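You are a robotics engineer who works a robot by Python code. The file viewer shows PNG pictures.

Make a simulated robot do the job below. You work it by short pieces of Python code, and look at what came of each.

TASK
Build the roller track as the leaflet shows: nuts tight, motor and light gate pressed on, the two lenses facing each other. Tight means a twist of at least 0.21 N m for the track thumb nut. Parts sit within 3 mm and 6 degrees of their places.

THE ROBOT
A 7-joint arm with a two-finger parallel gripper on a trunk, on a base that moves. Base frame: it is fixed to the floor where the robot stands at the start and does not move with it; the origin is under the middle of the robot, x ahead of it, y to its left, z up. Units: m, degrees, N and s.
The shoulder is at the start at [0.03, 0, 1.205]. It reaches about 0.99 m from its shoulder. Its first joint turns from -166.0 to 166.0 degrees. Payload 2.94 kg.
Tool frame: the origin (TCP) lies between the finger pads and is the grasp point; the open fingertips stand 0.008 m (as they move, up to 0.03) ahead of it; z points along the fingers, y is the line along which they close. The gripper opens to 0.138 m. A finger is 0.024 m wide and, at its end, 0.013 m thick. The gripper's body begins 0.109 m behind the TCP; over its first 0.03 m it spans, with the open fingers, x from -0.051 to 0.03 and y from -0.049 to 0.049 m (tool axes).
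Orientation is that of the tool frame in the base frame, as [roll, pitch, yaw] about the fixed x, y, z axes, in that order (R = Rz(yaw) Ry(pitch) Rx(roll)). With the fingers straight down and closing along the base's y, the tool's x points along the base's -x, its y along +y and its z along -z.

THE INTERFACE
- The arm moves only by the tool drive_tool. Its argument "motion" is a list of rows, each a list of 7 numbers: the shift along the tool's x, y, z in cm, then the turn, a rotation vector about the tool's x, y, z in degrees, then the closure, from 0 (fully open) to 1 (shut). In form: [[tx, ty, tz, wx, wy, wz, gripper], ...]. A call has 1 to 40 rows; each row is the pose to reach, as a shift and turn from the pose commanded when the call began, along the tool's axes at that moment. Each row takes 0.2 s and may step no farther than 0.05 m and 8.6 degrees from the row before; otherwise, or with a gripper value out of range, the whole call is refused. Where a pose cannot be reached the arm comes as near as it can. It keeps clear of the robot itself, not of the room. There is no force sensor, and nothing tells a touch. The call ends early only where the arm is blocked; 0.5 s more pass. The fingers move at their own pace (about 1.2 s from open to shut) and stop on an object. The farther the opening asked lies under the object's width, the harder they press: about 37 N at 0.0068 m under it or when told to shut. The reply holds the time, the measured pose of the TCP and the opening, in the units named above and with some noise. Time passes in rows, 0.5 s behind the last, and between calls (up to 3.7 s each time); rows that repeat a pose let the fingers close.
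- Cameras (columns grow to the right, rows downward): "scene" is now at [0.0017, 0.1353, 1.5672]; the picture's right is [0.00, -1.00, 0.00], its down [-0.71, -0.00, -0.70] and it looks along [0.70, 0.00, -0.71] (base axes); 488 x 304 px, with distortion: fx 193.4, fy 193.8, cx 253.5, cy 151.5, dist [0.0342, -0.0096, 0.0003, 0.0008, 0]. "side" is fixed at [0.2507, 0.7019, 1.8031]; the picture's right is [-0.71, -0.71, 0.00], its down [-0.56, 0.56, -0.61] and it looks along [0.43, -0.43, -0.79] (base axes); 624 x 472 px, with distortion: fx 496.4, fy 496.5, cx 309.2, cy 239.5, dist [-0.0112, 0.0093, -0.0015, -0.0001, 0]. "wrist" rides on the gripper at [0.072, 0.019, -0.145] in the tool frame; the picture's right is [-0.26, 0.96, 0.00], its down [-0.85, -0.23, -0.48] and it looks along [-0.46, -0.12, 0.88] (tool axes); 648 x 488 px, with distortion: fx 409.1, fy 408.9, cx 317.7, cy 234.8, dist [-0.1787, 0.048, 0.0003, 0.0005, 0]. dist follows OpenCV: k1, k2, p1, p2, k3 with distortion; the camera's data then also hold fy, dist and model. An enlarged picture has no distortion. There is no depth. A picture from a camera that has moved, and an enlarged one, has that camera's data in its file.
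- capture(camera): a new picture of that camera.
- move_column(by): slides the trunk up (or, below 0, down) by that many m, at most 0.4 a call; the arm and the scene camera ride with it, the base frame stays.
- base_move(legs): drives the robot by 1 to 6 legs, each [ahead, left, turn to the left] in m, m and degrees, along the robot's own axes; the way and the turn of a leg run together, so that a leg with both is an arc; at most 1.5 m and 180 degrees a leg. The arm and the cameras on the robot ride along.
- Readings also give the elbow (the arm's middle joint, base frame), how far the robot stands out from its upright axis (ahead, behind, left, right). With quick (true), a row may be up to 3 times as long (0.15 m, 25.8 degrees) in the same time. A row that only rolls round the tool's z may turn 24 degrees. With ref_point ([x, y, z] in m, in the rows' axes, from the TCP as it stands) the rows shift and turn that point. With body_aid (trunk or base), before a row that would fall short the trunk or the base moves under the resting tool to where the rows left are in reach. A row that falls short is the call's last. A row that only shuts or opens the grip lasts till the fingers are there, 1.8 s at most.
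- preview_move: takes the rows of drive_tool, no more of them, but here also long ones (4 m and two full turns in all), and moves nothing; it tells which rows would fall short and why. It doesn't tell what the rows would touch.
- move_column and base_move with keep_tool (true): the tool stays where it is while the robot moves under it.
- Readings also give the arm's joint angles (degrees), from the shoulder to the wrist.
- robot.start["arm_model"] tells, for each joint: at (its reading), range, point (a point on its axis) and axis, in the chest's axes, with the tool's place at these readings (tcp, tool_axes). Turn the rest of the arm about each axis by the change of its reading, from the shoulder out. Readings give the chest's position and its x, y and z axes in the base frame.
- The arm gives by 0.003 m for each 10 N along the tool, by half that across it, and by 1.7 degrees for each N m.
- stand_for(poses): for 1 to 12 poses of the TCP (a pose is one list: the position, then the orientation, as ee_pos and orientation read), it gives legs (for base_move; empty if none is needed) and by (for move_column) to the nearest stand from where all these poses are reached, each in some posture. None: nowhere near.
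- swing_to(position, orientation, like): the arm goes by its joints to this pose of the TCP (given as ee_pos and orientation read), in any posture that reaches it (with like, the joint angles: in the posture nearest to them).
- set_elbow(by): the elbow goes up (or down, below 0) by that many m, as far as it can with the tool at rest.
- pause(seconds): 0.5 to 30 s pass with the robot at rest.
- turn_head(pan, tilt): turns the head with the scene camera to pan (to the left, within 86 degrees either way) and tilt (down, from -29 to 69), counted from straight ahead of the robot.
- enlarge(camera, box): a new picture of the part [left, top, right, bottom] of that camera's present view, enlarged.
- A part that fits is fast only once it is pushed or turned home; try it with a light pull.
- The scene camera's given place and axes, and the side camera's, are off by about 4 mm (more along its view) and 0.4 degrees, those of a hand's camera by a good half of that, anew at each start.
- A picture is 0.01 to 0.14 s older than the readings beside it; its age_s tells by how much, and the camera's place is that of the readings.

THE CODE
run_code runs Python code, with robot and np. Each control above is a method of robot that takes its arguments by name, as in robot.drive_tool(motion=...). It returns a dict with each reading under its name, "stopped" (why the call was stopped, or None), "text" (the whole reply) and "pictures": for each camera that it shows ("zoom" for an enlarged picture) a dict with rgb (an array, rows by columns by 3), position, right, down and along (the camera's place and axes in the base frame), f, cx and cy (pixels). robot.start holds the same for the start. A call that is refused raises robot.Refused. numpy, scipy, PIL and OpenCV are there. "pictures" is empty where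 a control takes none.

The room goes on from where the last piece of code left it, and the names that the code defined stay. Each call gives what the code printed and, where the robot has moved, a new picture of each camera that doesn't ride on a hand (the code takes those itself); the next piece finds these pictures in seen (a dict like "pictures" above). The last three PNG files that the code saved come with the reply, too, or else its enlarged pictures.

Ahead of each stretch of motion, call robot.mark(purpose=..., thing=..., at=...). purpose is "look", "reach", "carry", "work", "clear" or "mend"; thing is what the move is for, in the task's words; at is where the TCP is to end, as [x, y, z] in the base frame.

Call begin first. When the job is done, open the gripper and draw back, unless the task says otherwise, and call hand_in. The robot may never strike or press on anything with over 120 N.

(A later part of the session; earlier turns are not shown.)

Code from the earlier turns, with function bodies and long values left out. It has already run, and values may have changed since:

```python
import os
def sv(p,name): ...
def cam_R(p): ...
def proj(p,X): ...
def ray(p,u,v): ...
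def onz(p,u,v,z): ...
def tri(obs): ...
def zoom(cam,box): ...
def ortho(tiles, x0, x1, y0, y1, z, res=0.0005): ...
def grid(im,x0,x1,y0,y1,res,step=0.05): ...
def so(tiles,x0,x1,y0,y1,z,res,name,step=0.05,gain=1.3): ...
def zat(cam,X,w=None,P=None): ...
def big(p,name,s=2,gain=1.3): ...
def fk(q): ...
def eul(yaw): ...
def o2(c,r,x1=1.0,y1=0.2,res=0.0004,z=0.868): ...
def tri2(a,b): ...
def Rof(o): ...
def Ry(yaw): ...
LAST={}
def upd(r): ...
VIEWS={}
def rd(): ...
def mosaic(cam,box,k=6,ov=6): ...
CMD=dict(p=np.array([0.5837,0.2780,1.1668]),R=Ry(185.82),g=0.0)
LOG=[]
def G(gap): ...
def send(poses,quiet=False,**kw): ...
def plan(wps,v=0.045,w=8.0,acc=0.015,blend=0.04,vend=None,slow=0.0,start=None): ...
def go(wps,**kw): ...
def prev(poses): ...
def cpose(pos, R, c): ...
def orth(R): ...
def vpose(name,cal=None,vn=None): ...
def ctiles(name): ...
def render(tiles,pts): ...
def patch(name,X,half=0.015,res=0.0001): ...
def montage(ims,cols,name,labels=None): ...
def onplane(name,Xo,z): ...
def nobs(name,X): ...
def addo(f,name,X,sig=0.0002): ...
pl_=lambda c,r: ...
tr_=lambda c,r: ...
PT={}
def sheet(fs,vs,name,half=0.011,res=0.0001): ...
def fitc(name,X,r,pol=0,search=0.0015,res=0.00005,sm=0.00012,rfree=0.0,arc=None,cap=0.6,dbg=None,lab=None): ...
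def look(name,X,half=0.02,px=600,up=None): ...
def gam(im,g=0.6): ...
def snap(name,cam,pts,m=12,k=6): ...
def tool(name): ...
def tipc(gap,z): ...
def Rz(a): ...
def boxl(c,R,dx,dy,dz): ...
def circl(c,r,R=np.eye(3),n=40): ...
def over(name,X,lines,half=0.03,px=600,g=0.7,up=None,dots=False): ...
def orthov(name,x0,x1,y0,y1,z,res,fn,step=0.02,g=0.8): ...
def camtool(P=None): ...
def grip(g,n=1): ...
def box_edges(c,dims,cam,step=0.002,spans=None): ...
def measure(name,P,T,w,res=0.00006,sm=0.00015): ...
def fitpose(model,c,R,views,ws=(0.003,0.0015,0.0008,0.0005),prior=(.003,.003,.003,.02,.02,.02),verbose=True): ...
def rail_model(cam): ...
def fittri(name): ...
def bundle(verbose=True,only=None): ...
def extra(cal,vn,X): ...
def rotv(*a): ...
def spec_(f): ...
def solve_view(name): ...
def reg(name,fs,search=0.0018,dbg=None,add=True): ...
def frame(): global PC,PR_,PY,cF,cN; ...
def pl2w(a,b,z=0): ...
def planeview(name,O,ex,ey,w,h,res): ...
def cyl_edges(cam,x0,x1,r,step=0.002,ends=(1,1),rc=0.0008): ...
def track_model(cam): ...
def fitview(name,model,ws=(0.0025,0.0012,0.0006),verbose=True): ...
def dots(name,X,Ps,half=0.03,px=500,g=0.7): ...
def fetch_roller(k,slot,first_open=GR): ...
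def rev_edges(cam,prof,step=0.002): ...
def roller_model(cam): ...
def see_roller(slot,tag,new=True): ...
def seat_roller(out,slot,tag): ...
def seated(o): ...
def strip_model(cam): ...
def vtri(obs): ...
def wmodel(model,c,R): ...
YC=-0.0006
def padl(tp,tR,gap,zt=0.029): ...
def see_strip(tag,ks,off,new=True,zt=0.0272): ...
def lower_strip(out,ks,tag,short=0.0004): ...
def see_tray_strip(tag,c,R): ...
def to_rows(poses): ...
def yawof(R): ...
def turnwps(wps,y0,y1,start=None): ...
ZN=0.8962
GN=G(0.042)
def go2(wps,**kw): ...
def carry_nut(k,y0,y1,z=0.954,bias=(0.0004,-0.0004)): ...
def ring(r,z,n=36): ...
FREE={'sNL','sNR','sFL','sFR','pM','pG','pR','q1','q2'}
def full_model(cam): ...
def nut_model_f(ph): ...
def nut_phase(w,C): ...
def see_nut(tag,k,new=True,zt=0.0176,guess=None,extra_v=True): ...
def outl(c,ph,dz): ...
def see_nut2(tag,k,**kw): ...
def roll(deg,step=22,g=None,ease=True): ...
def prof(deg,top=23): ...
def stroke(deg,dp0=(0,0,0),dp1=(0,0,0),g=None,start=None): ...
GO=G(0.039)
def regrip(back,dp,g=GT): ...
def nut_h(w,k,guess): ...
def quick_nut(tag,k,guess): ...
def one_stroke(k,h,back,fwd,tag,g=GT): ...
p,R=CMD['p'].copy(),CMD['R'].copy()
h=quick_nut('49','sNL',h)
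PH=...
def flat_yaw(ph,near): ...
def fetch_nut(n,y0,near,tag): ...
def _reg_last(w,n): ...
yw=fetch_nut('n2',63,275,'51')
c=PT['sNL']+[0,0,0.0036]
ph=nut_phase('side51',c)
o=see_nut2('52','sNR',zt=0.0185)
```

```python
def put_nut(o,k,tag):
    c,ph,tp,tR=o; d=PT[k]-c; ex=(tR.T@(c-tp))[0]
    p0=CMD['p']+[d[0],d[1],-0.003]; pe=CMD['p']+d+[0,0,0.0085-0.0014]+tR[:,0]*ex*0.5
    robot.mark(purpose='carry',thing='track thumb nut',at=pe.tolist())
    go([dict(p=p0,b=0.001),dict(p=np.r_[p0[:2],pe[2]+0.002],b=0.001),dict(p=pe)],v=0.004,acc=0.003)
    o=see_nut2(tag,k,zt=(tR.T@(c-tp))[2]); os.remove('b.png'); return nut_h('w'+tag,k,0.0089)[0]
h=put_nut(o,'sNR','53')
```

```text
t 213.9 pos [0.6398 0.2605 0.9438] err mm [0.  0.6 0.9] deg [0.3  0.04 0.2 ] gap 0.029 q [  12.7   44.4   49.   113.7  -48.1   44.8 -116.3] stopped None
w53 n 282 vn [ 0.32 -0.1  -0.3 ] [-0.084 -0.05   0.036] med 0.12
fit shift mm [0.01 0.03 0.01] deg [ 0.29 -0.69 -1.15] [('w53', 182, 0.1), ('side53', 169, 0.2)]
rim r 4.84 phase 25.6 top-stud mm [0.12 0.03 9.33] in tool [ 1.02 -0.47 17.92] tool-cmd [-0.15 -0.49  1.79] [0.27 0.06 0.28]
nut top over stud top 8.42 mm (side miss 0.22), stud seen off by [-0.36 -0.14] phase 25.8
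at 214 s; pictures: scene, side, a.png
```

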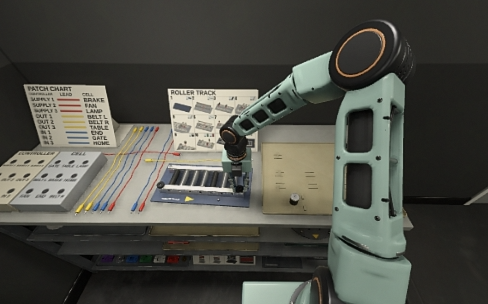

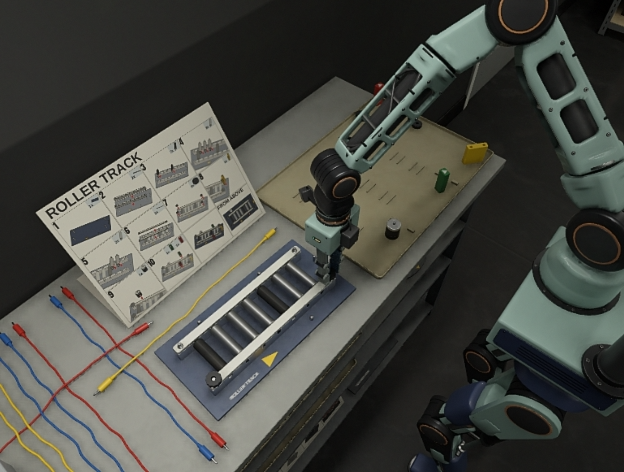

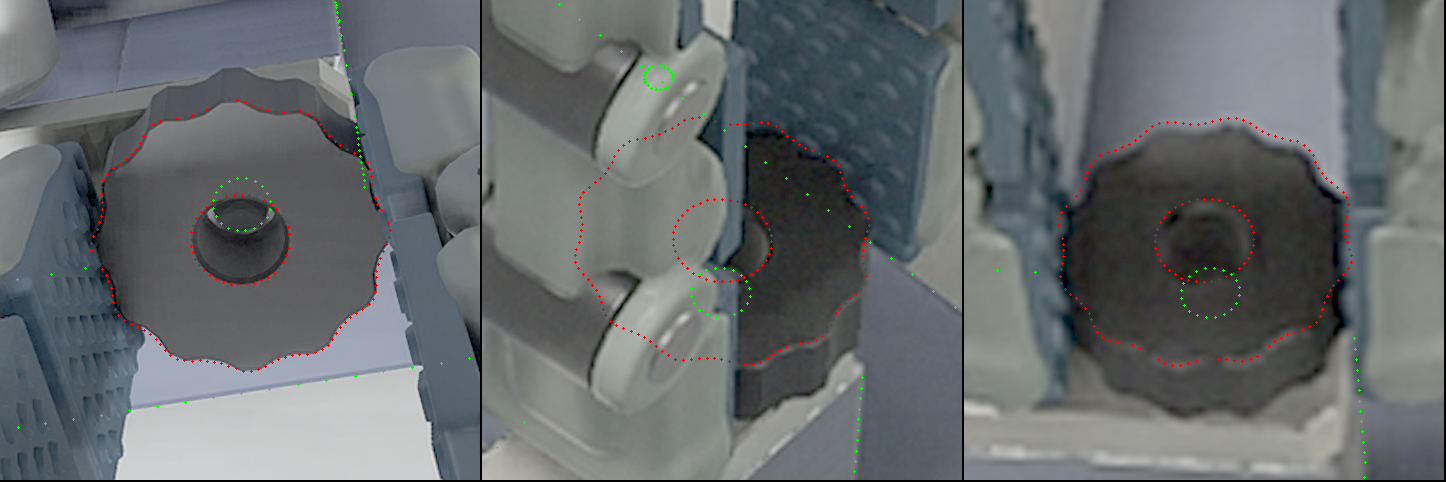

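```python
def first_stroke(k,tag,fwd=330):
    robot.mark(purpose='work',thing='track thumb nut',at=CMD['p'].tolist())
    send(stroke(fwd,dp1=[0,0,-0.0003])); return quick_nut(tag,k,0.0078)
def one_stroke(k,h,back,fwd,tag,g=1.0,dxy=(0,0)):
    z=PT[k][2]+h+0.0168; dz=-0.00125*fwd/360
    robot.mark(purpose='work',thing='track thumb nut',at=[*map(float,CMD['p'][:2]),float(z+dz)])
    a=regrip(back,[*dxy,z-CMD['p'][2]],g); b=stroke(fwd,dp0=[0,0,dz/2],dp1=[0,0,dz/2],start=a[-1])
    if len(a)+len(b)<=40: send(a+b)
    else: send(a); send(b)
    return quick_nut(tag,k,h+dz)
h=first_stroke('sNR','54'); assert 0.0072<h<0.0084
h2=one_stroke('sNR',h,330,330,'55'); assert 0.0008<h-h2<0.0015
h=h2; big(robot.capture(camera='wrist')['pictures']['wrist'],'a.png',1,1)
```

```text
t 217.7 pos [0.639  0.2586 0.9421] err mm [-0.8 -1.3 -0.5] deg [ 0.14 -0.02  0.  ] gap 0.029 q [-50.4  36.9 -29.8 113.5  29.5  37.2 150.3] stopped None
nut top over stud top 7.68 mm (side miss 0.01), stud seen off by [-0.09  0.19] phase 25.8
   tool-cmd mm [ 0.28 -0.55  0.84] deg [0.07 0.08 0.08] nut in tool [ 0.73 -0.31 18.31] yaw 37.0
t 226.5 pos [0.6403 0.2596 0.9405] err mm [ 0.5 -0.3 -0.2] deg [ 0.06 -0.08 -0.1 ] gap 0.029 q [-50.4  37.  -29.8 113.5  29.6  37.  150.3] stopped None
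nut top over stud top 6.61 mm (side miss 0.00), stud seen off by [-0.07  0.23] phase 25.6
   tool-cmd mm [ 0.44 -0.36  1.28] deg [ 0.07 -0.   -0.03] nut in tool [ 0.47 -0.27 18.  ] yaw 37.0
at 227 s; pictures: scene, side, a.png
```

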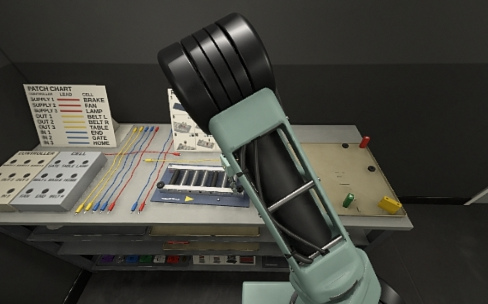

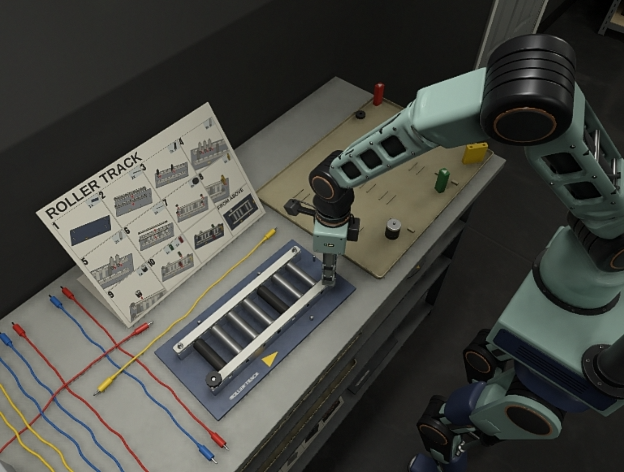

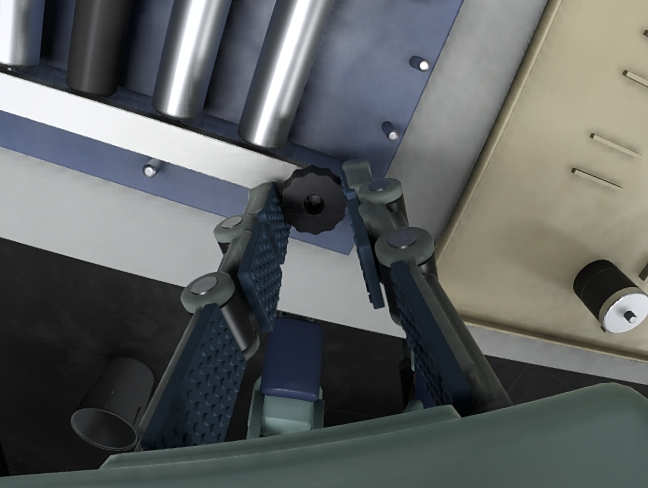

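```python
for t in('56','57'):
    h2=one_stroke('sNR',h,330,330,t); assert 0.0008<h-h2<0.0015; h=h2
print('left to go, deg',(h-0.0038)/0.00125*360); big(robot.capture(camera='wrist')['pictures']['wrist'],'a.png',1,1)
```

```text
t 235.2 pos [0.64   0.2596 0.9395] err mm [ 0.2 -0.3 -0.2] deg [ 0.  -0.  -0.3] gap 0.0293 q [-50.6  37.2 -30.2 113.6  30.3  37.  149.9] stopped None
nut top over stud top 5.49 mm (side miss 0.06), stud seen off by [-0.08  0.23] phase 25.0
   tool-cmd mm [ 0.4  -0.32  0.81] deg [ 0.08 -0.03 -0.14] nut in tool [ 0.47 -0.22 17.58] yaw 37.0
t 243.8 pos [0.6387 0.2596 0.9386] err mm [-1.1 -0.3  0.1] deg [ 0.06 -0.08 -0.  ] gap 0.0293 q [-50.8  37.4 -30.3 113.7  30.6  36.8 149.4] stopped None
nut top over stud top 4.31 mm (side miss 0.03), stud seen off by [-0.07  0.15] phase 25.0
   tool-cmd mm [ 0.11 -0.62  0.68] deg [ 0.08 -0.04  0.18] nut in tool [ 0.88 -0.28 17.51] yaw 37.0
left to go, deg 146.34232763654634
at 244 s; pictures: scene, side, a.png
```

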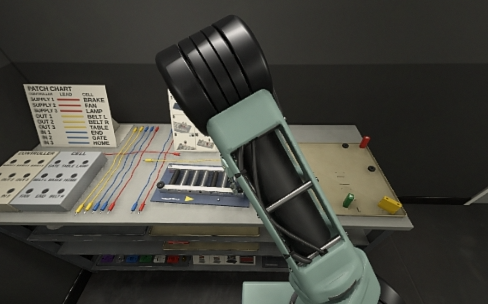

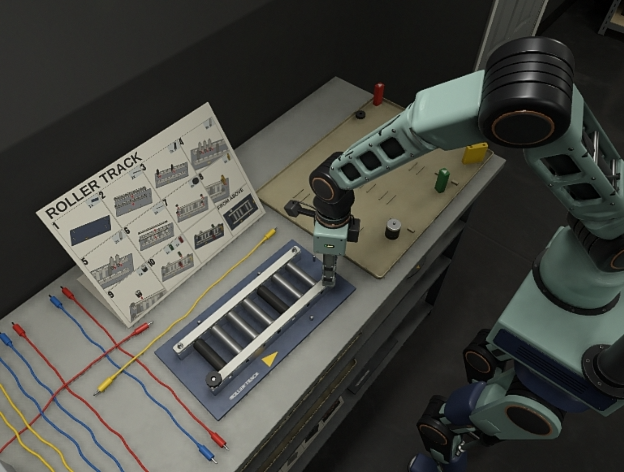

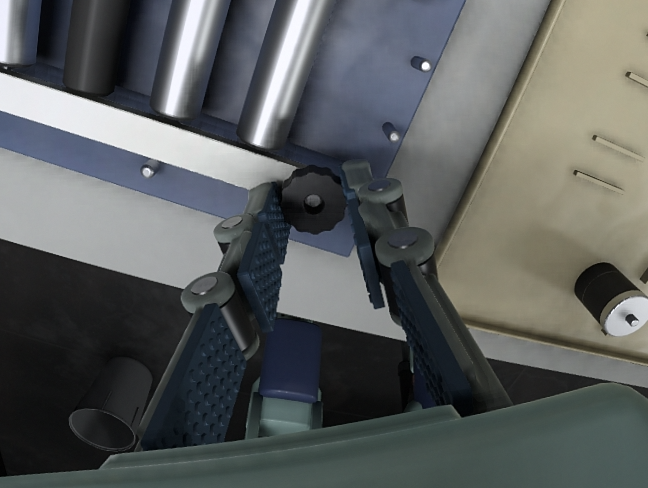

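```python
def lag(): return LOG[-1][3][2]
def feel(step=10,most=9,thr=0.45):
    tot=0
    for i in range(most):
        if lag()>thr: break
        p,R=CMD['p'].copy(),CMD['R'].copy(); send([(p,R@Rz(step/2),1.0),(p,R@Rz(step),1.0)]); tot+=step
    print('felt',tot,'lag',lag()); return tot
h=one_stroke('sNR',h,330,105,'58')
feel(); h=quick_nut('59','sNR',h); big(robot.capture(camera='wrist')['pictures']['wrist'],'a.png',1,1)
```

```text
t 250.4 pos [0.6391 0.2598 0.9384] err mm [-0.7 -0.1  0.3] deg [ 0.17 -0.23 -0.2 ] gap 0.0293 q [ -5.8  36.2  24.8 113.7 -25.5  35.2 -28.4] stopped None
nut top over stud top 3.60 mm (side miss 0.00), stud seen off by [0.13 0.34] phase 9.9
   tool-cmd mm [0.2  0.63 0.62] deg [ 0.11 -0.33  0.07] nut in tool [ 0.45 -0.41 17.77] yaw -98.0
t 251.0 pos [0.6391 0.2598 0.9383] err mm [-0.7 -0.1  0.2] deg [ 0.22 -0.28  0.3 ] gap 0.0293 q [ -7.7  35.7  22.5 113.7 -23.2  34.7 -20.9] stopped None
t 251.8 pos [0.6391 0.2599 0.9383] err mm [-0.7  0.   0.2] deg [ 0.08 -0.27  0.3 ] gap 0.0293 q [ -9.8  35.3  20.  113.7 -20.6  34.2 -13. ] stopped None
t 252.5 pos [0.639  0.2599 0.9383] err mm [-0.8  0.   0.2] deg [ 0.04 -0.28  0.7 ] gap 0.0293 q [-11.8  34.9  17.5 113.7 -18.2  33.8  -5.3] stopped None
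felt 30 lag 0.6996495125968832
nut top over stud top 3.70 mm (side miss 0.02), stud seen off by [-0.05  0.12] phase 10.7
   tool-cmd mm [-0.14  0.43  1.45] deg [-0.07 -0.3   1.03] nut in tool [-0.22 -0.7  18.49] yaw -128.0
at 252 s; pictures: scene, side, a.png
```

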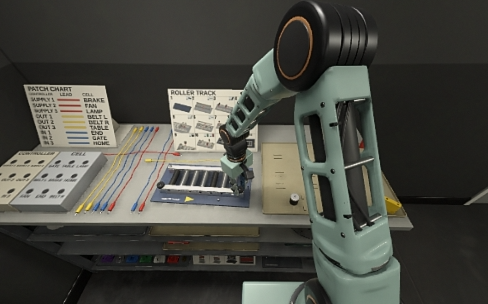

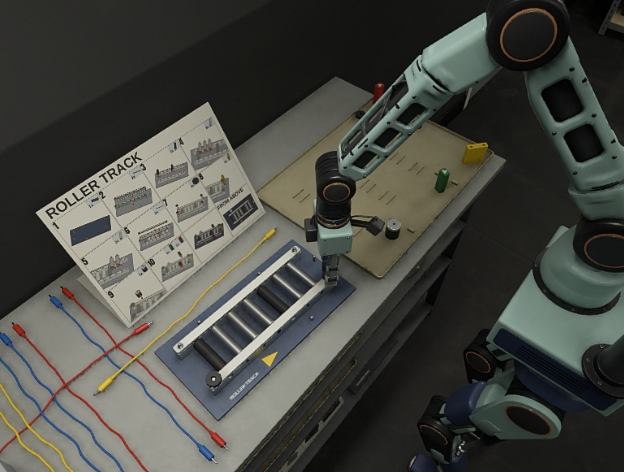

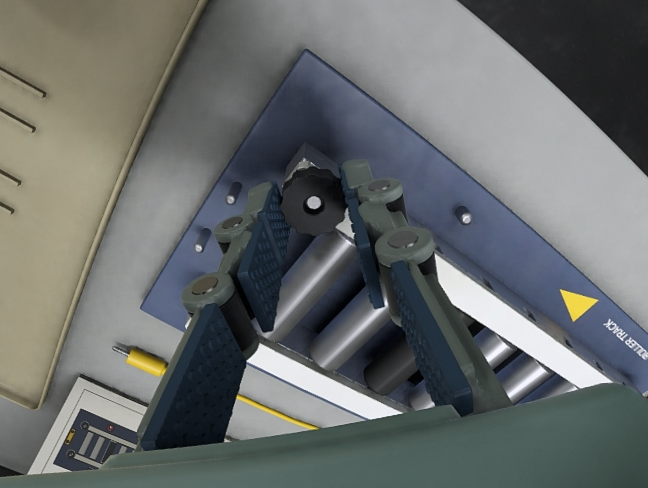

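```python
robot.mark(purpose='clear',thing='track thumb nut',at=[*map(float,CMD['p'][:2]),0.99]); grip(GO); FREE.discard('sNR')
PH['n3']=[16.0]
yw=fetch_nut('n3',232,275,'60')
```

```text
t 253.0 pos [0.6391 0.2599 0.9383] err mm [-0.7  0.   0.2] deg [ 0.03 -0.28  0.1 ] gap 0.0394 q [-11.8  34.9  17.4 113.7 -18.1  33.8  -4.9] stopped None
yaw 268.0
t 257.5 pos [ 0.8401 -0.3138  0.8964] err mm [-0.5  0.1 -0.3] deg [ 0.19 -0.21 -0.1 ] gap 0.0411 q [  45.    69.7   21.3   50.6  -22.4   62.7 -108.8] stopped None
w60 n3 [0.64 2.38]
nut in tool [-0.0003 -0.0002  0.0194]
at 257 s; pictures: scene, side, b.png
```

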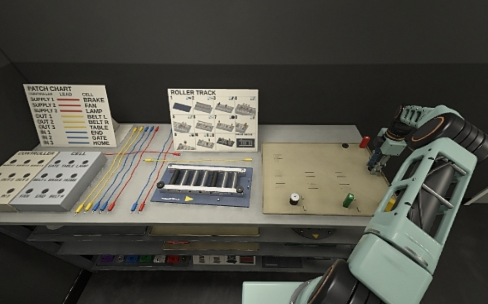

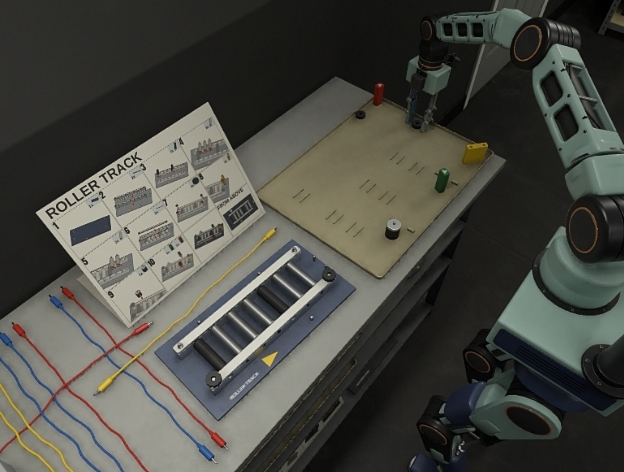

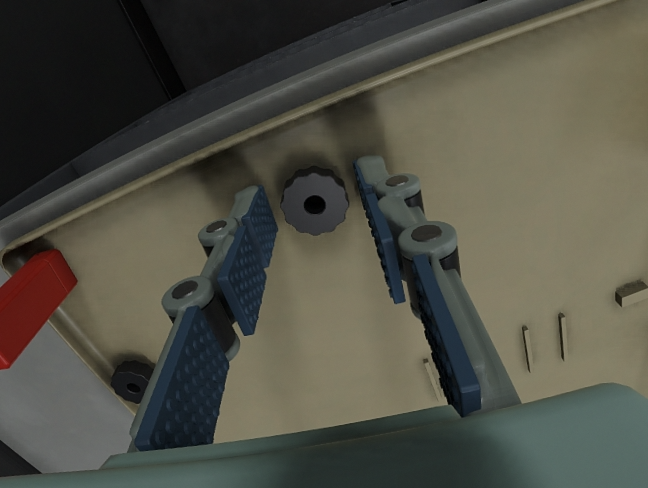

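```python
VIEWS['w60']['tiles']+=mosaic('wrist',[0,240,160,410],k=5)
grip(1.0)
carry_nut('sFR',yw,362,z=0.9555,bias=(0.0004,-0.0004))
print([l for l in LAST['text'].split('\n') if 'allow' in l])
o=see_nut2('61','sFR',zt=0.0180)
```

```text
t 258.2 pos [ 0.8401 -0.3147  0.8946] err mm [-0.5 -0.8 -2.1] deg [ 0.19 -0.31 -0.1 ] gap 0.0288 q [  45.    69.7   21.3   50.7  -22.4   62.6 -108.8] stopped None
t 262.7 pos [0.7428 0.264  0.9558] err mm [-1.2  0.1  0.3] deg [0.  0.  0.2] gap 0.0288 q [   9.1   50.9   44.    92.6  -41.7   54.  -126.5] stopped None
["joints allow a turn about the tool's z of: [360.0, -60.0]"]
w61 n 359 vn [ 0.12 -1.66 -0.79] [-0.083  0.088  0.109] med 0.24
fit shift mm [ 0.32 -0.11  0.36] deg [ 0.06 -0.19 -1.2 ] [('w61', 174, 0.16), ('side61', 169, 0.21)]
rim r 4.77 phase 18.3 top-stud mm [-0.15  1.04 21.51] in tool [-0.25 -0.39 17.64] tool-cmd [0.53 0.29 1.07] [-0.08  0.07  0.16]
at 263 s; pictures: scene, side, b.png, a.png
```

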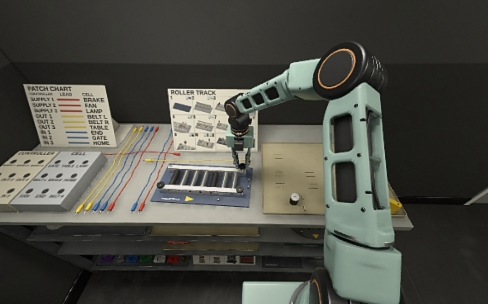

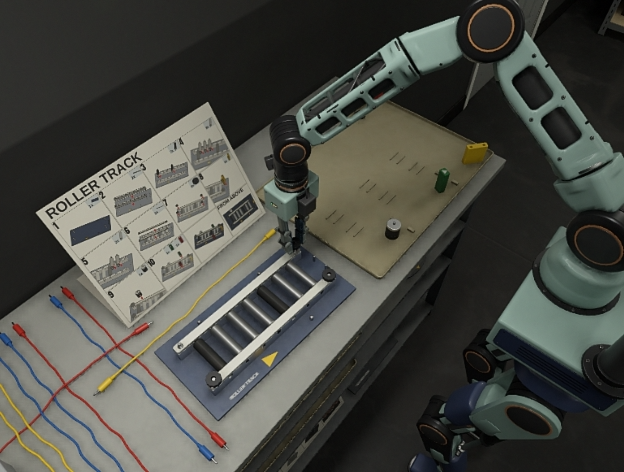

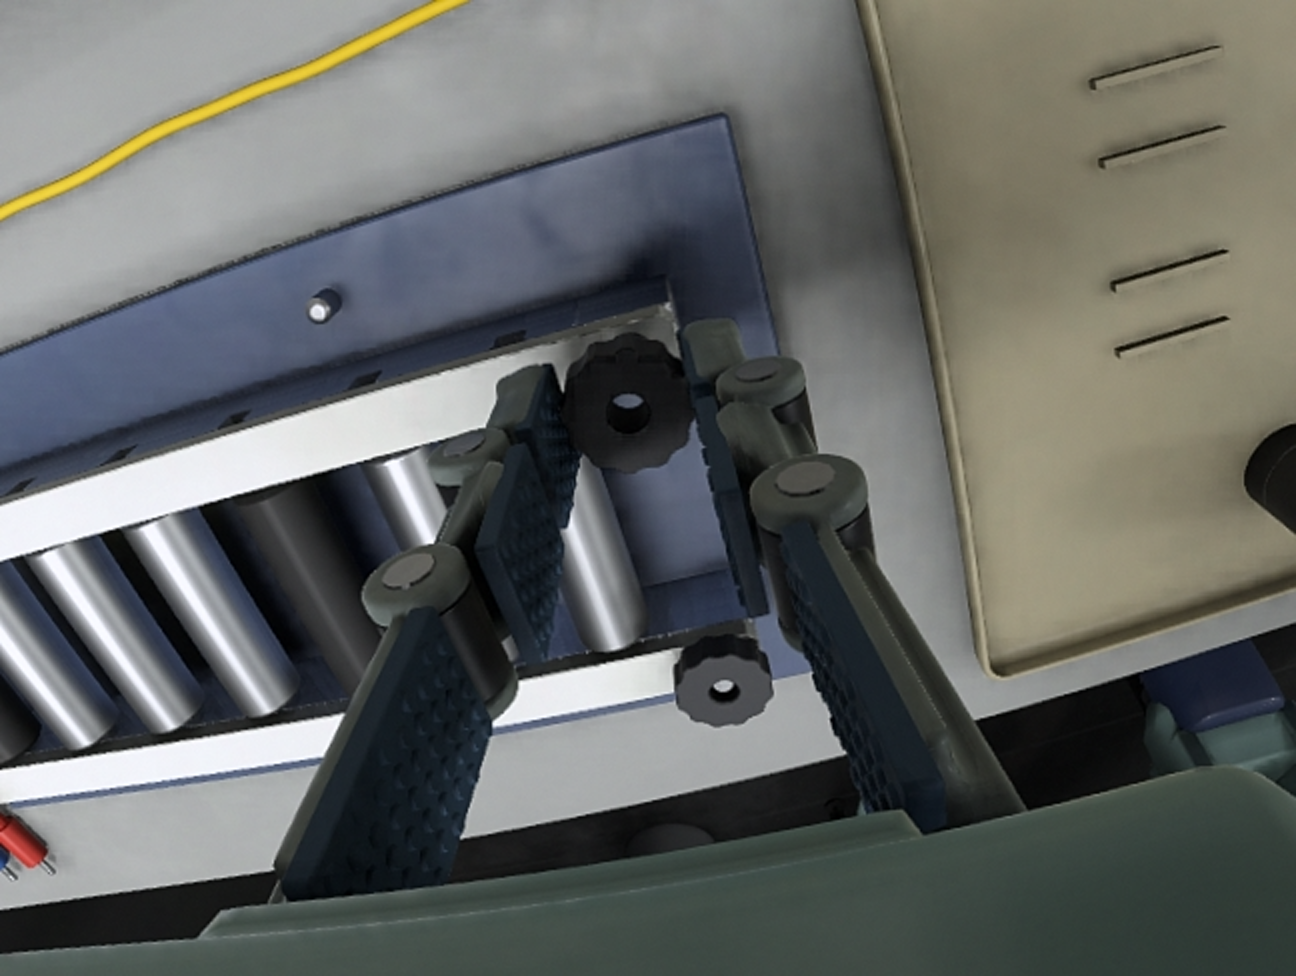

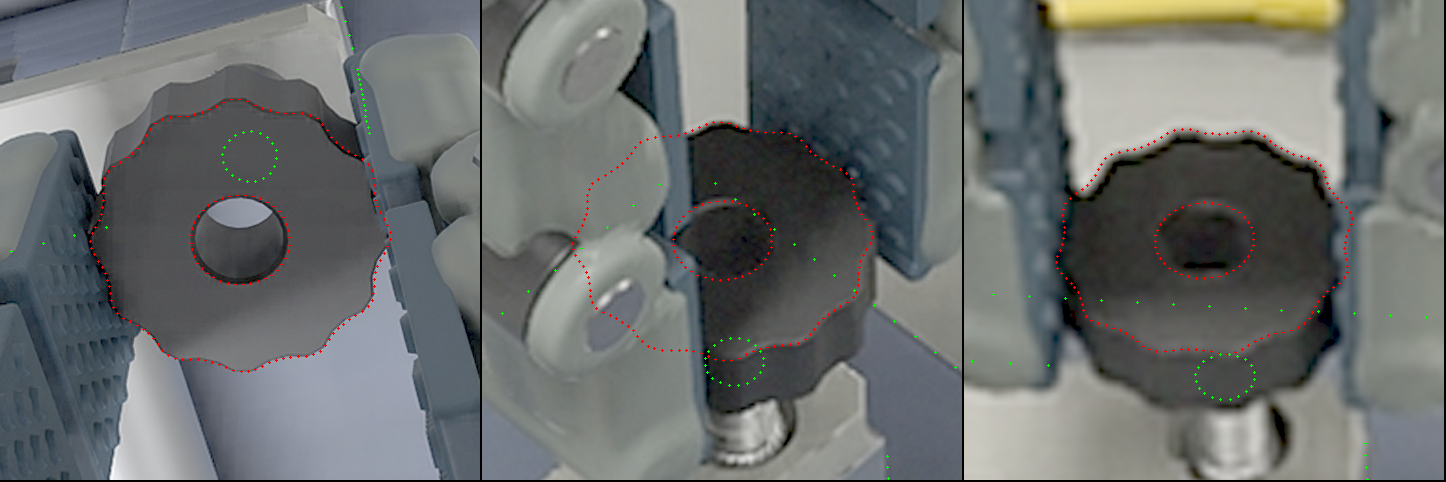

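```python
h=put_nut(o,'sFR','62'); assert 0.0078<h<0.0102
h=first_stroke('sFR','63'); assert 0.0072<h<0.0084
for t in('64','65','66'):
    h2=one_stroke('sFR',h,330,330,t); assert 0.0008<h-h2<0.0015; h=h2
print('left to go, deg',(h-0.0038)/0.00125*360); big(robot.capture(camera='wrist')['pictures']['wrist'],'b.png',1,1)
```

```text
t 263.8 pos [0.7429 0.2632 0.9411] err mm [-1.1  0.4  0. ] deg [ 0.  -0.1  0.2] gap 0.0288 q [   8.6   52.    43.1   92.9  -42.6   52.7 -125.9] stopped None
w62 n 366 vn [-0.05 -1.1  -0.23] [-0.131  0.039 -0.035] med 0.18
fit shift mm [-0.13 -0.06 -0.29] deg [-0.15 -0.31 -0.08] [('w62', 184, 0.14), ('side62', 165, 0.18)]
rim r 4.88 phase 18.4 top-stud mm [0.2  0.12 8.43] in tool [-0.28 -0.48 17.93] tool-cmd [0.91 0.3  2.7 ] [-0.    0.09  0.29]
nut top over stud top 8.09 mm (side miss 0.39), stud seen off by [ 0.01 -0.12] phase 18.6
t 267.5 pos [0.7428 0.2628 0.942 ] err mm [-1.2 -0.   1.2] deg [ 0.24 -0.2  -0.4 ] gap 0.0288 q [-43.9  48.4 -33.7  93.2  33.8  48.7 150.5] stopped None
nut top over stud top 7.01 mm (side miss 0.04), stud seen off by [-0.55 -0.17] phase 18.8
   tool-cmd mm [ 0.3  -0.06  1.46] deg [ 0.33 -0.08 -0.21] nut in tool [ 0.36 -0.49 17.83] yaw 32.0
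Traceback (most recent call last):
  File "code84", line 2, in <module>
    h=first_stroke('sFR','63'); assert 0.0072<h<0.0084
                                       ^^^^^^^^^^^^^^^
AssertionError
at 267 s; pictures: scene, side, a.png
```

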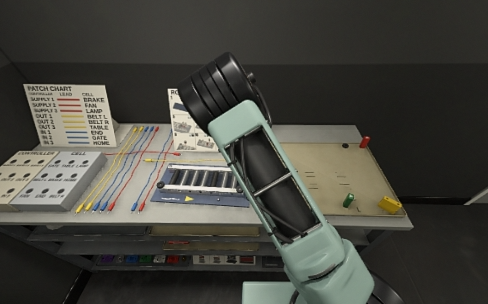

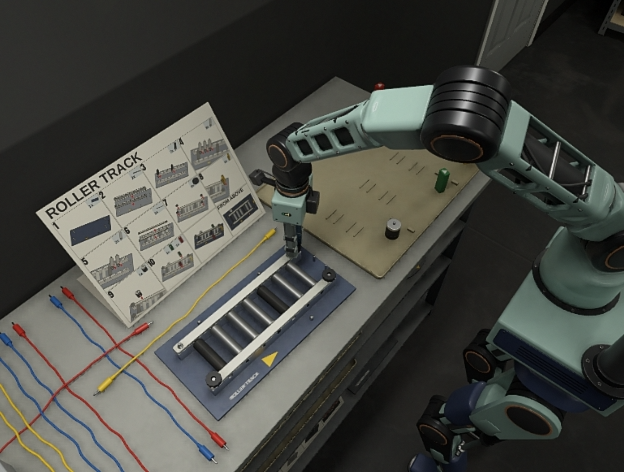

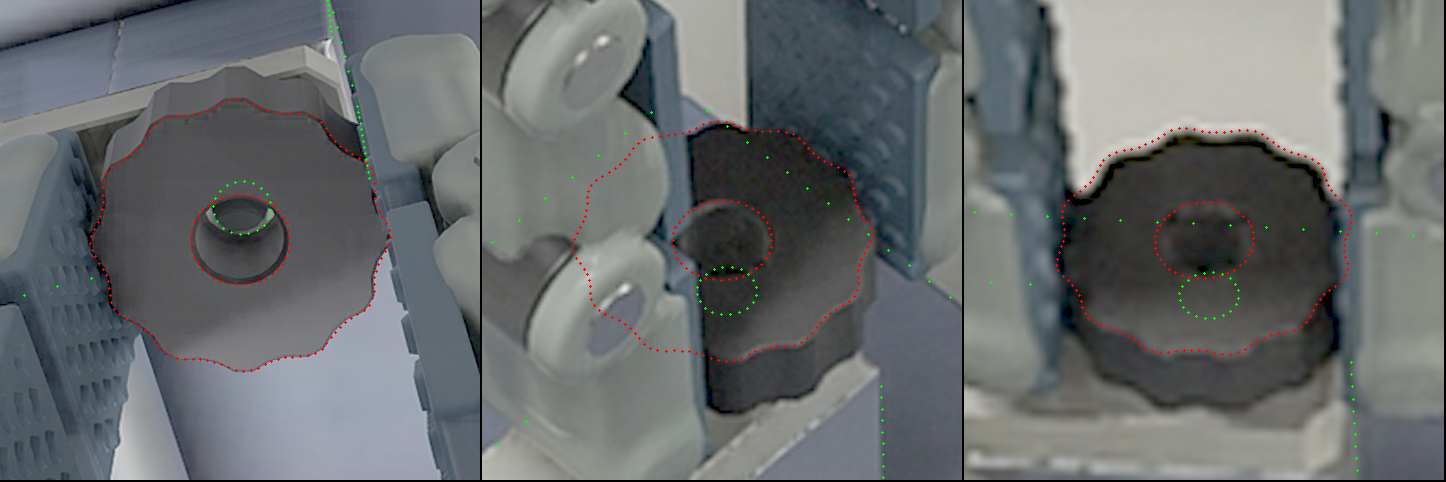

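```python
for t in('64','65'):
    h2=one_stroke('sFR',h,330,330,t); print('sank',(h-h2)*1e3); h=h2
print('left to go, deg',(h-0.0038)/0.00125*360); big(robot.capture(camera='wrist')['pictures']['wrist'],'b.png',1,1)
montage([nut_h('w'+t,'sFR',g)[1] for t,g in(('63',.007),('64',.006),('65',h))],3,'a.png')
```

```text
t 276.2 pos [0.7436 0.264  0.938 ] err mm [-0.4  1.2 -2.1] deg [ 0.19 -0.12 -0.5 ] gap 0.0288 q [-44.   48.7 -33.7  93.1  34.   48.5 150.5] stopped None
nut top over stud top 6.72 mm (side miss 0.05), stud seen off by [0.1  0.18] phase 18.9
   tool-cmd mm [0.46 0.21 0.83] deg [ 0.22 -0.08 -0.26] nut in tool [ 0.1  -0.38 16.77] yaw 32.0
sank 0.28245805359350395
t 284.8 pos [0.7435 0.2639 0.9377] err mm [-0.5  1.1 -2.1] deg [ 0.19 -0.12 -0.3 ] gap 0.0288 q [-43.2  48.4 -32.6  93.1  32.9  48.2 151. ] stopped None
nut top over stud top 5.67 mm (side miss 0.03), stud seen off by [-0.34 -0.26] phase 19.2
   tool-cmd mm [ 0.07 -0.31  1.26] deg [ 0.23 -0.09  0.14] nut in tool [ 0.7  -0.6  17.97] yaw 32.0
sank 1.050188329259405
left to go, deg 539.4786995939536
nut top over stud top 7.03 mm (side miss 0.02), stud seen off by [-0.55 -0.17] phase 18.4
nut top over stud top 6.71 mm (side miss 0.04), stud seen off by [0.1  0.18] phase 18.9
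nut top over stud top 5.66 mm (side miss 0.04), stud seen off by [-0.34 -0.26] phase 19.1
at 285 s; pictures: scene, side, b.png, a.png
```

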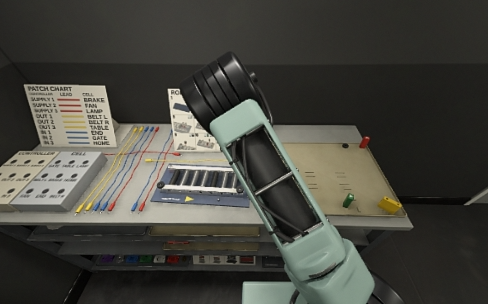

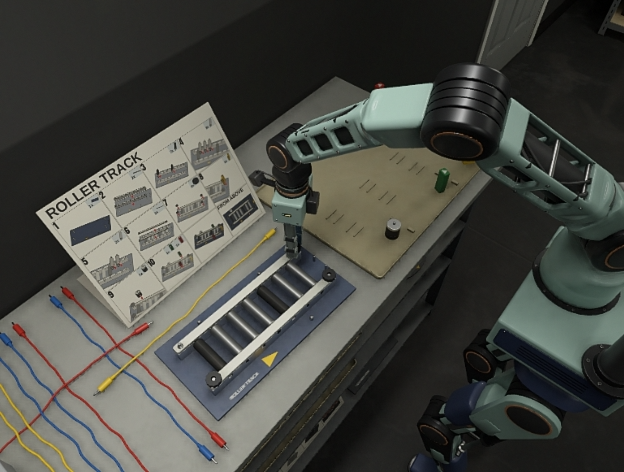

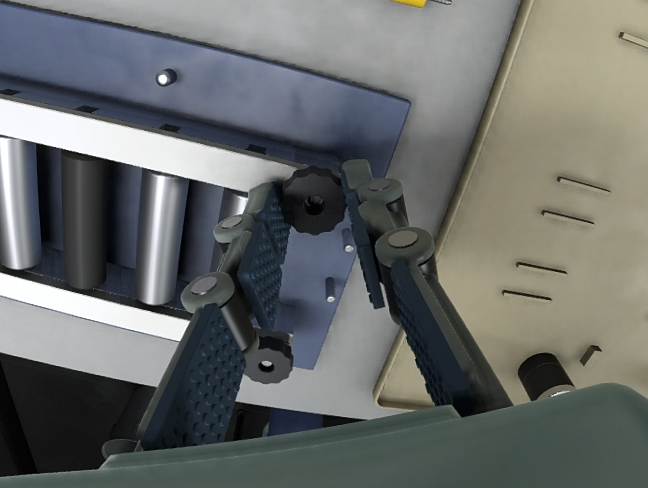

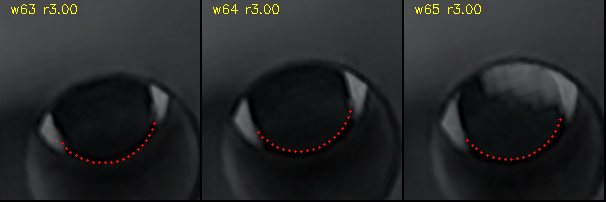

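```python
h=one_stroke('sFR',h,330,330,'66'); assert h>0.004
h=one_stroke('sFR',h,330,110,'67'); b0=lag()
feel(thr=max(b0,-0.2)+0.7 if b0<0.1 else 0.55); h=quick_nut('68','sFR',h); big(robot.capture(camera='wrist')['pictures']['wrist'],'a.png',1,1)
```

```text
t 293.4 pos [0.7421 0.2633 0.9379] err mm [-1.9  0.5 -0.9] deg [ 0.16 -0.25 -0.  ] gap 0.0288 q [-43.6  48.5 -33.2  93.3  33.6  48.2 150.3] stopped None
nut top over stud top 4.56 mm (side miss 0.08), stud seen off by [-0.22 -0.25] phase 18.9
   tool-cmd mm [-0.02 -0.38  0.89] deg [ 0.34 -0.17  0.15] nut in tool [ 0.78 -0.61 17.66] yaw 32.0
t 300.0 pos [0.7437 0.2625 0.938 ] err mm [-0.3 -0.3 -0.4] deg [ 0.03  0.1  -0.1 ] gap 0.0288 q [ -7.5  45.4  18.4  92.7 -18.5  45.1 -32.2] stopped None
nut top over stud top 3.54 mm (side miss 0.01), stud seen off by [-0.16  0.  ] phase 29.0
   tool-cmd mm [-0.31  0.48  0.11] deg [-0.05  0.1   0.27] nut in tool [-0.4  -0.63 17.54] yaw -108.0
t 301.1 pos [0.7436 0.2625 0.938 ] err mm [-0.4 -0.3 -0.4] deg [ 0.05  0.09 -0.  ] gap 0.0288 q [ -9.1  44.9  16.1  92.8 -16.1  44.7 -23.9] stopped None
t 301.8 pos [0.7435 0.2625 0.938 ] err mm [-0.5 -0.3 -0.4] deg [0.  0.  0.5] gap 0.0288 q [-10.6  44.6  13.9  92.9 -13.8  44.3 -16.1] stopped None
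t 302.7 pos [0.7433 0.2624 0.938 ] err mm [-0.7 -0.4 -0.4] deg [0.22 0.2  0.4 ] gap 0.0288 q [-12.3  44.3  11.5  92.9 -11.3  43.9  -7.8] stopped None
t 303.4 pos [0.7431 0.2632 0.9372] err mm [-0.9  0.4 -1.2] deg [0.12 0.19 0.6 ] gap 0.0294 q [-13.9  44.1   9.2  92.9  -8.9  43.8   0.2] stopped None
t 304.0 pos [0.7432 0.2634 0.9372] err mm [-0.8  0.6 -1.2] deg [ 0.26 -0.11  1.1 ] gap 0.0294 q [-15.6  43.8   6.8  93.2  -6.7  43.2   8.1] stopped None
felt 50 lag 1.10034683196545
nut top over stud top 3.86 mm (side miss 0.03), stud seen off by [-0.73  0.08] phase 15.5
   tool-cmd mm [-0.4   1.   -1.11] deg [ 0.18 -0.15  1.36] nut in tool [-0.51 -0.66 16.01] yaw -158.0
at 304 s; pictures: scene, side, a.png
```

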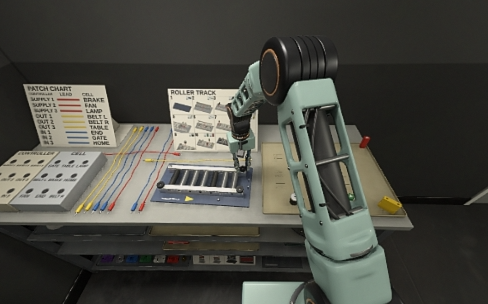

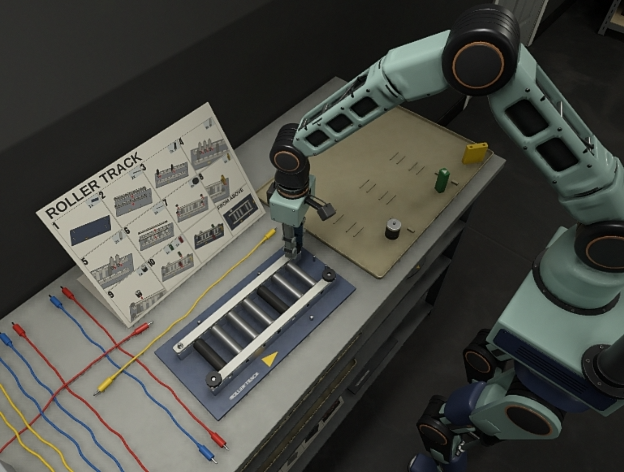

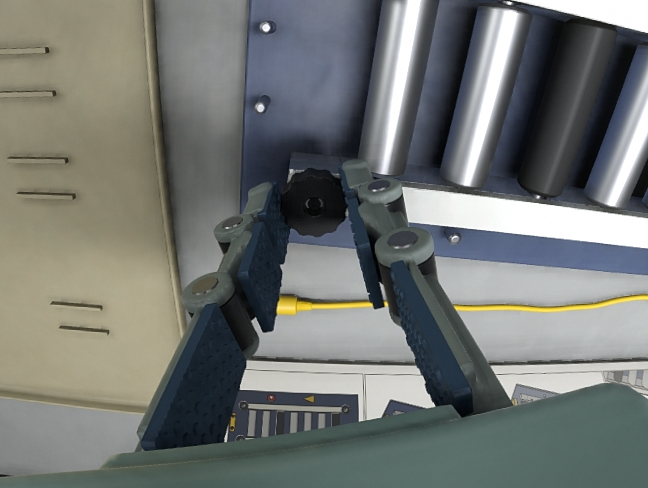

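```python
def chest(): return np.array(LAST['chest position'],float),np.degrees(np.arctan2(LAST['chest axes'][0][1],LAST['chest axes'][0][0]))
def drive(dx,dy):
    c0,h0=chest(); d=Rz(-h0)@[dx,dy,0]; r=upd(robot.base_move(legs=[[float(d[0]),float(d[1]),0.0]])); c1,h1=chest()
    Q=Rz(h1-h0); CMD['p']=np.r_[(c1+Q@(CMD['p']-c0))[:2],CMD['p'][2]]; CMD['R']=Q@CMD['R']
    print('base',c1,h1,'stopped',r['stopped'],'err',np.round((np.array(r['ee_pos'])-CMD['p'])*1e3,1),'room to bench',(0.553-0.094*c1[1]-c1[0])*0.9956-0.283)
    if r['stopped']: print(r['text']); raise RuntimeError('base stopped')
robot.mark(purpose='clear',thing='track thumb nut',at=[*map(float,CMD['p'][:2]),0.99]); grip(GO); FREE.discard('sFR')
c0,h0=chest(); D=np.array([0.2625,-0.228,0])-np.r_[c0[:2],0]; print(c0,h0,D)
hv=np.r_[PT['n4'][:2],0.975]
robot.mark(purpose='reach',thing='track thumb nut',at=[*map(float,PT['n4'][:2]),0.8967])
go2([dict(p=np.r_[CMD['p'][:2],0.985],b=0.03),dict(p=hv-D,R=Ry(190),g=GN)])
drive(*D[:2])
P=snap('w69','wrist',[PT['n4']+[a,b,0] for a in(-.03,.03) for b in(-.11,.03)]+[[0.99,-0.32,0.935]],k=5); big(P,'a.png',2,1)
```

```text
t 305.2 pos [0.7433 0.2634 0.9372] err mm [-0.7  0.6 -1.2] deg [ 0.22 -0.02 -0.2 ] gap 0.0385 q [-15.8  43.9   6.6  93.1  -6.4  43.3   9.1] stopped None
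[0.231  0.0207 1.204 ] 5.802379414357642 [ 0.0315 -0.2487  0.    ]
t 308.4 pos [0.9503 0.0172 0.9763] err mm [-2.2  0.3  1.3] deg [-0.08 -0.12 -0.  ] gap 0.0417 q [ 7.5 67.   3.2 39.5 -3.2 73.5 -9.5] stopped None
base [ 0.2614 -0.2262  1.2054] 5.8947426450387885 stopped None err [-1.2 -0.6  1.1] room to bench 0.0284862036800001
at 311 s; pictures: scene, side, a.png
```

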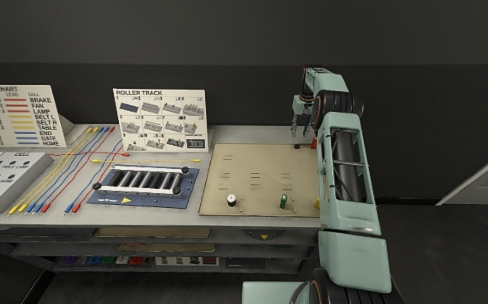

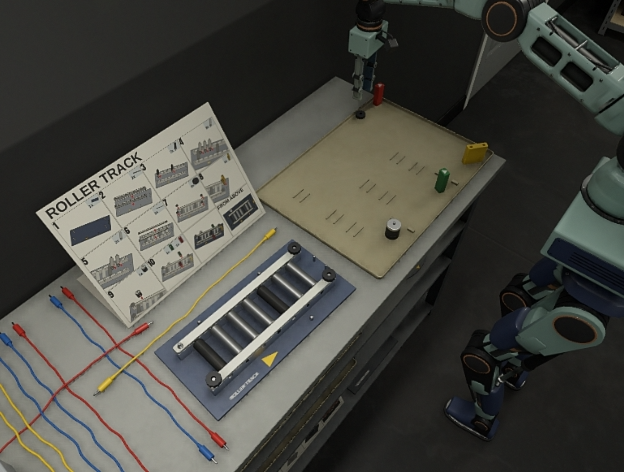

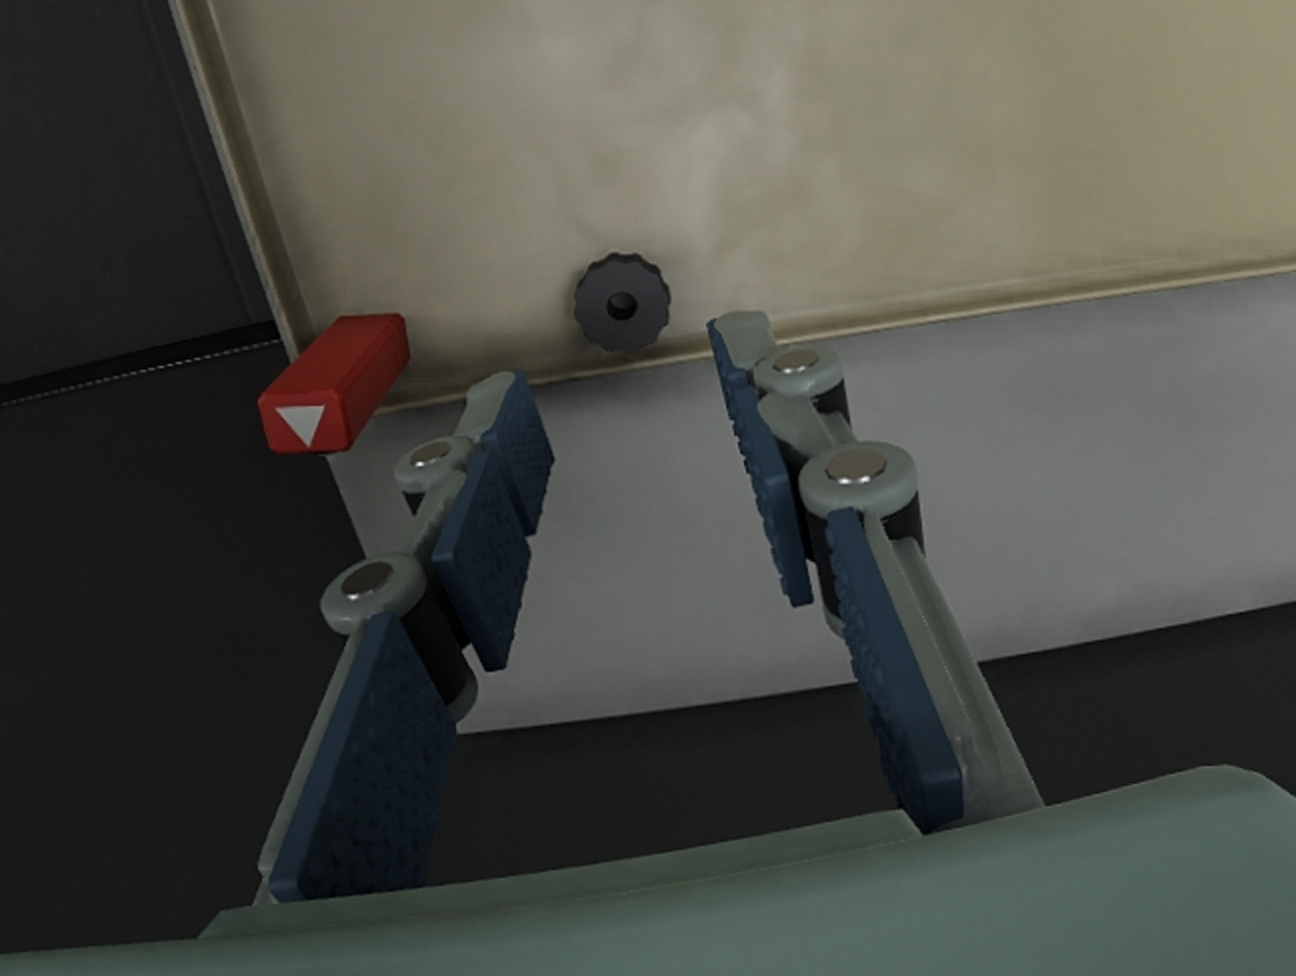

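```python
dbg=[]; reg('w69',['n4'],dbg=dbg,search=0.004); tp,tR=tool('w69'); print('tool-cmd',(tp-CMD['p'])*1e3, nut_phase('w69',PT['n4']+[0,0,.0005]))
off=np.r_[(tp+tR@[0,YC,0]-CMD['p'])[:2],0]; gn=np.r_[PT['n4'][:2],ZN+0.0003]-off
pl=plan([dict(p=gn+[0,0,0.05],R=Ry(190)),dict(p=gn)],vend=0.008,slow=0.015); prev(pl); send(pl)
P=snap('w70','wrist',[gn+[a,b,-0.02] for a in(-.02,.02) for b in(-.02,.02)],k=6); big(P,'a.png',1,1)
tp,tR=tool('w70'); print('nut in tool',tR.T@(_reg_last('w70','n4')-tp))
```

```text
w69 n4 [0.32 0.56]
w69 vn [-0.46 -0.2  -0.05] [ 0.01  -0.022 -0.004] res [-0.2 -0.1]
tool-cmd [0.4079 0.0355 1.4776] 4.5
every row is in reach
t 313.5 pos [ 0.9835 -0.2308  0.8967] err mm [0.  0.5 0.2] deg [-0.1  -0.02  0.1 ] gap 0.0417 q [ 7.6 73.7  3.  38.9 -3.3 67.4 -9.7] stopped None
nut in tool [0.0002 0.0003 0.0199]
at 313 s; pictures: scene, side, a.png
```

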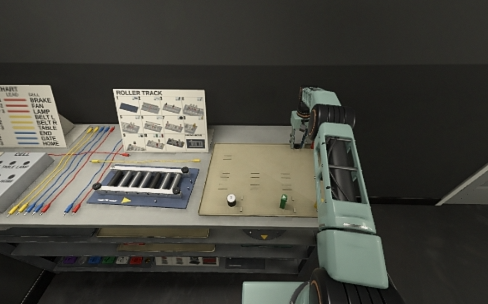

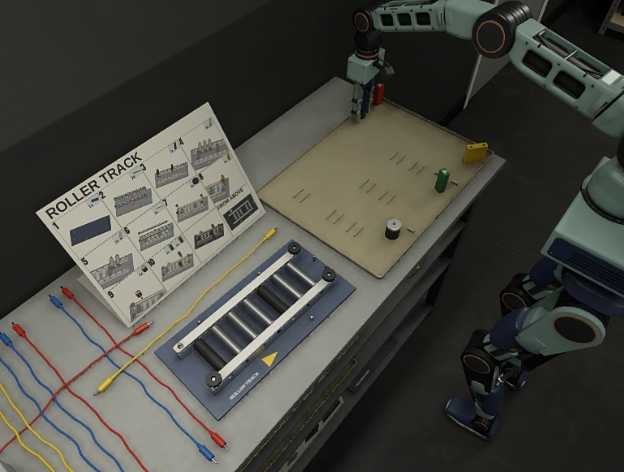

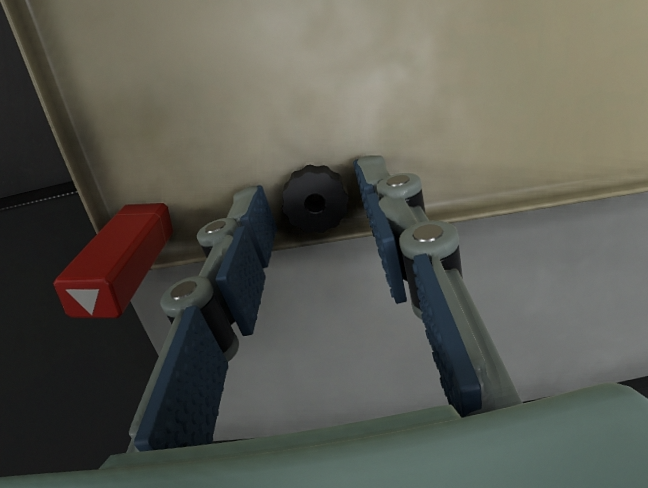

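```python
VIEWS['w70']['tiles']+=mosaic('wrist',[45,195,180,325],k=4)
grip(1.0); assert 0.027<LAST['finger_gap']<0.031
c0,h0=chest(); D=np.array([0.2215,0.112,0])-np.r_[c0[:2],0]; hv=np.r_[PT['sFL'][:2],0.985]
robot.mark(purpose='carry',thing='track thumb nut',at=[*map(float,PT['sFL'][:2]),0.9555])
go2(turnwps([dict(p=np.r_[CMD['p'][:2],0.985],b=0.035),dict(p=hv-D)],190,383),acc=0.012)
drive(*D[:2])
go2([dict(p=np.r_[PT['sFL'][:2]-[0.0003,-0.0003],0.9555])],acc=0.008)
print([l for l in LAST['text'].split('\n') if 'allow' in l])
o=see_nut2('71','sFL',zt=0.0185)
```

```text
t 314.4 pos [ 0.9834 -0.2303  0.8969] err mm [-0.1  1.   0.4] deg [-0.1  -0.02  0.1 ] gap 0.0295 q [ 7.5 73.7  3.  39.  -3.3 67.4 -9.6] stopped None
t 320.6 pos [0.7747 0.2459 0.9861] err mm [0.7 1.3 1.1] deg [ 0.08 -0.18 -0.2 ] gap 0.0295 q [ -23.4   65.9   38.5   49.3  -36.4   73.7 -144.1] stopped None
base [0.2219 0.1112 1.2049] 6.067486319312047 stopped None err [-0.6  0.4 -0.1] room to bench 0.036236352320000054
t 325.2 pos [0.7337 0.5835 0.9546] err mm [ 0.1 -0.1 -0.9] deg [-0.16 -0.39 -0.17] gap 0.0295 q [ -23.5   68.1   37.6   49.9  -37.1   71.3 -143.8] stopped None
["joints allow a turn about the tool's z of: [340.0, -30.0]"]
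w71 n 285 vn [ 0.82  0.28 -0.08] [-0.222  0.079 -0.041] med 0.18
fit shift mm [-0.41 -0.01 -1.02] deg [-0.01 -0.2   0.25] [('w71', 180, 0.06), ('side71', 166, 0.19)]
rim r 4.85 phase 19.5 top-stud mm [ 0.68 -0.79 18.65] in tool [ 0.43 -0.49 19.52] tool-cmd [ 0.74 -1.63  0.1 ] [-0.25 -0.11  0.04]
at 325 s; pictures: scene, side, b.png, a.png
```

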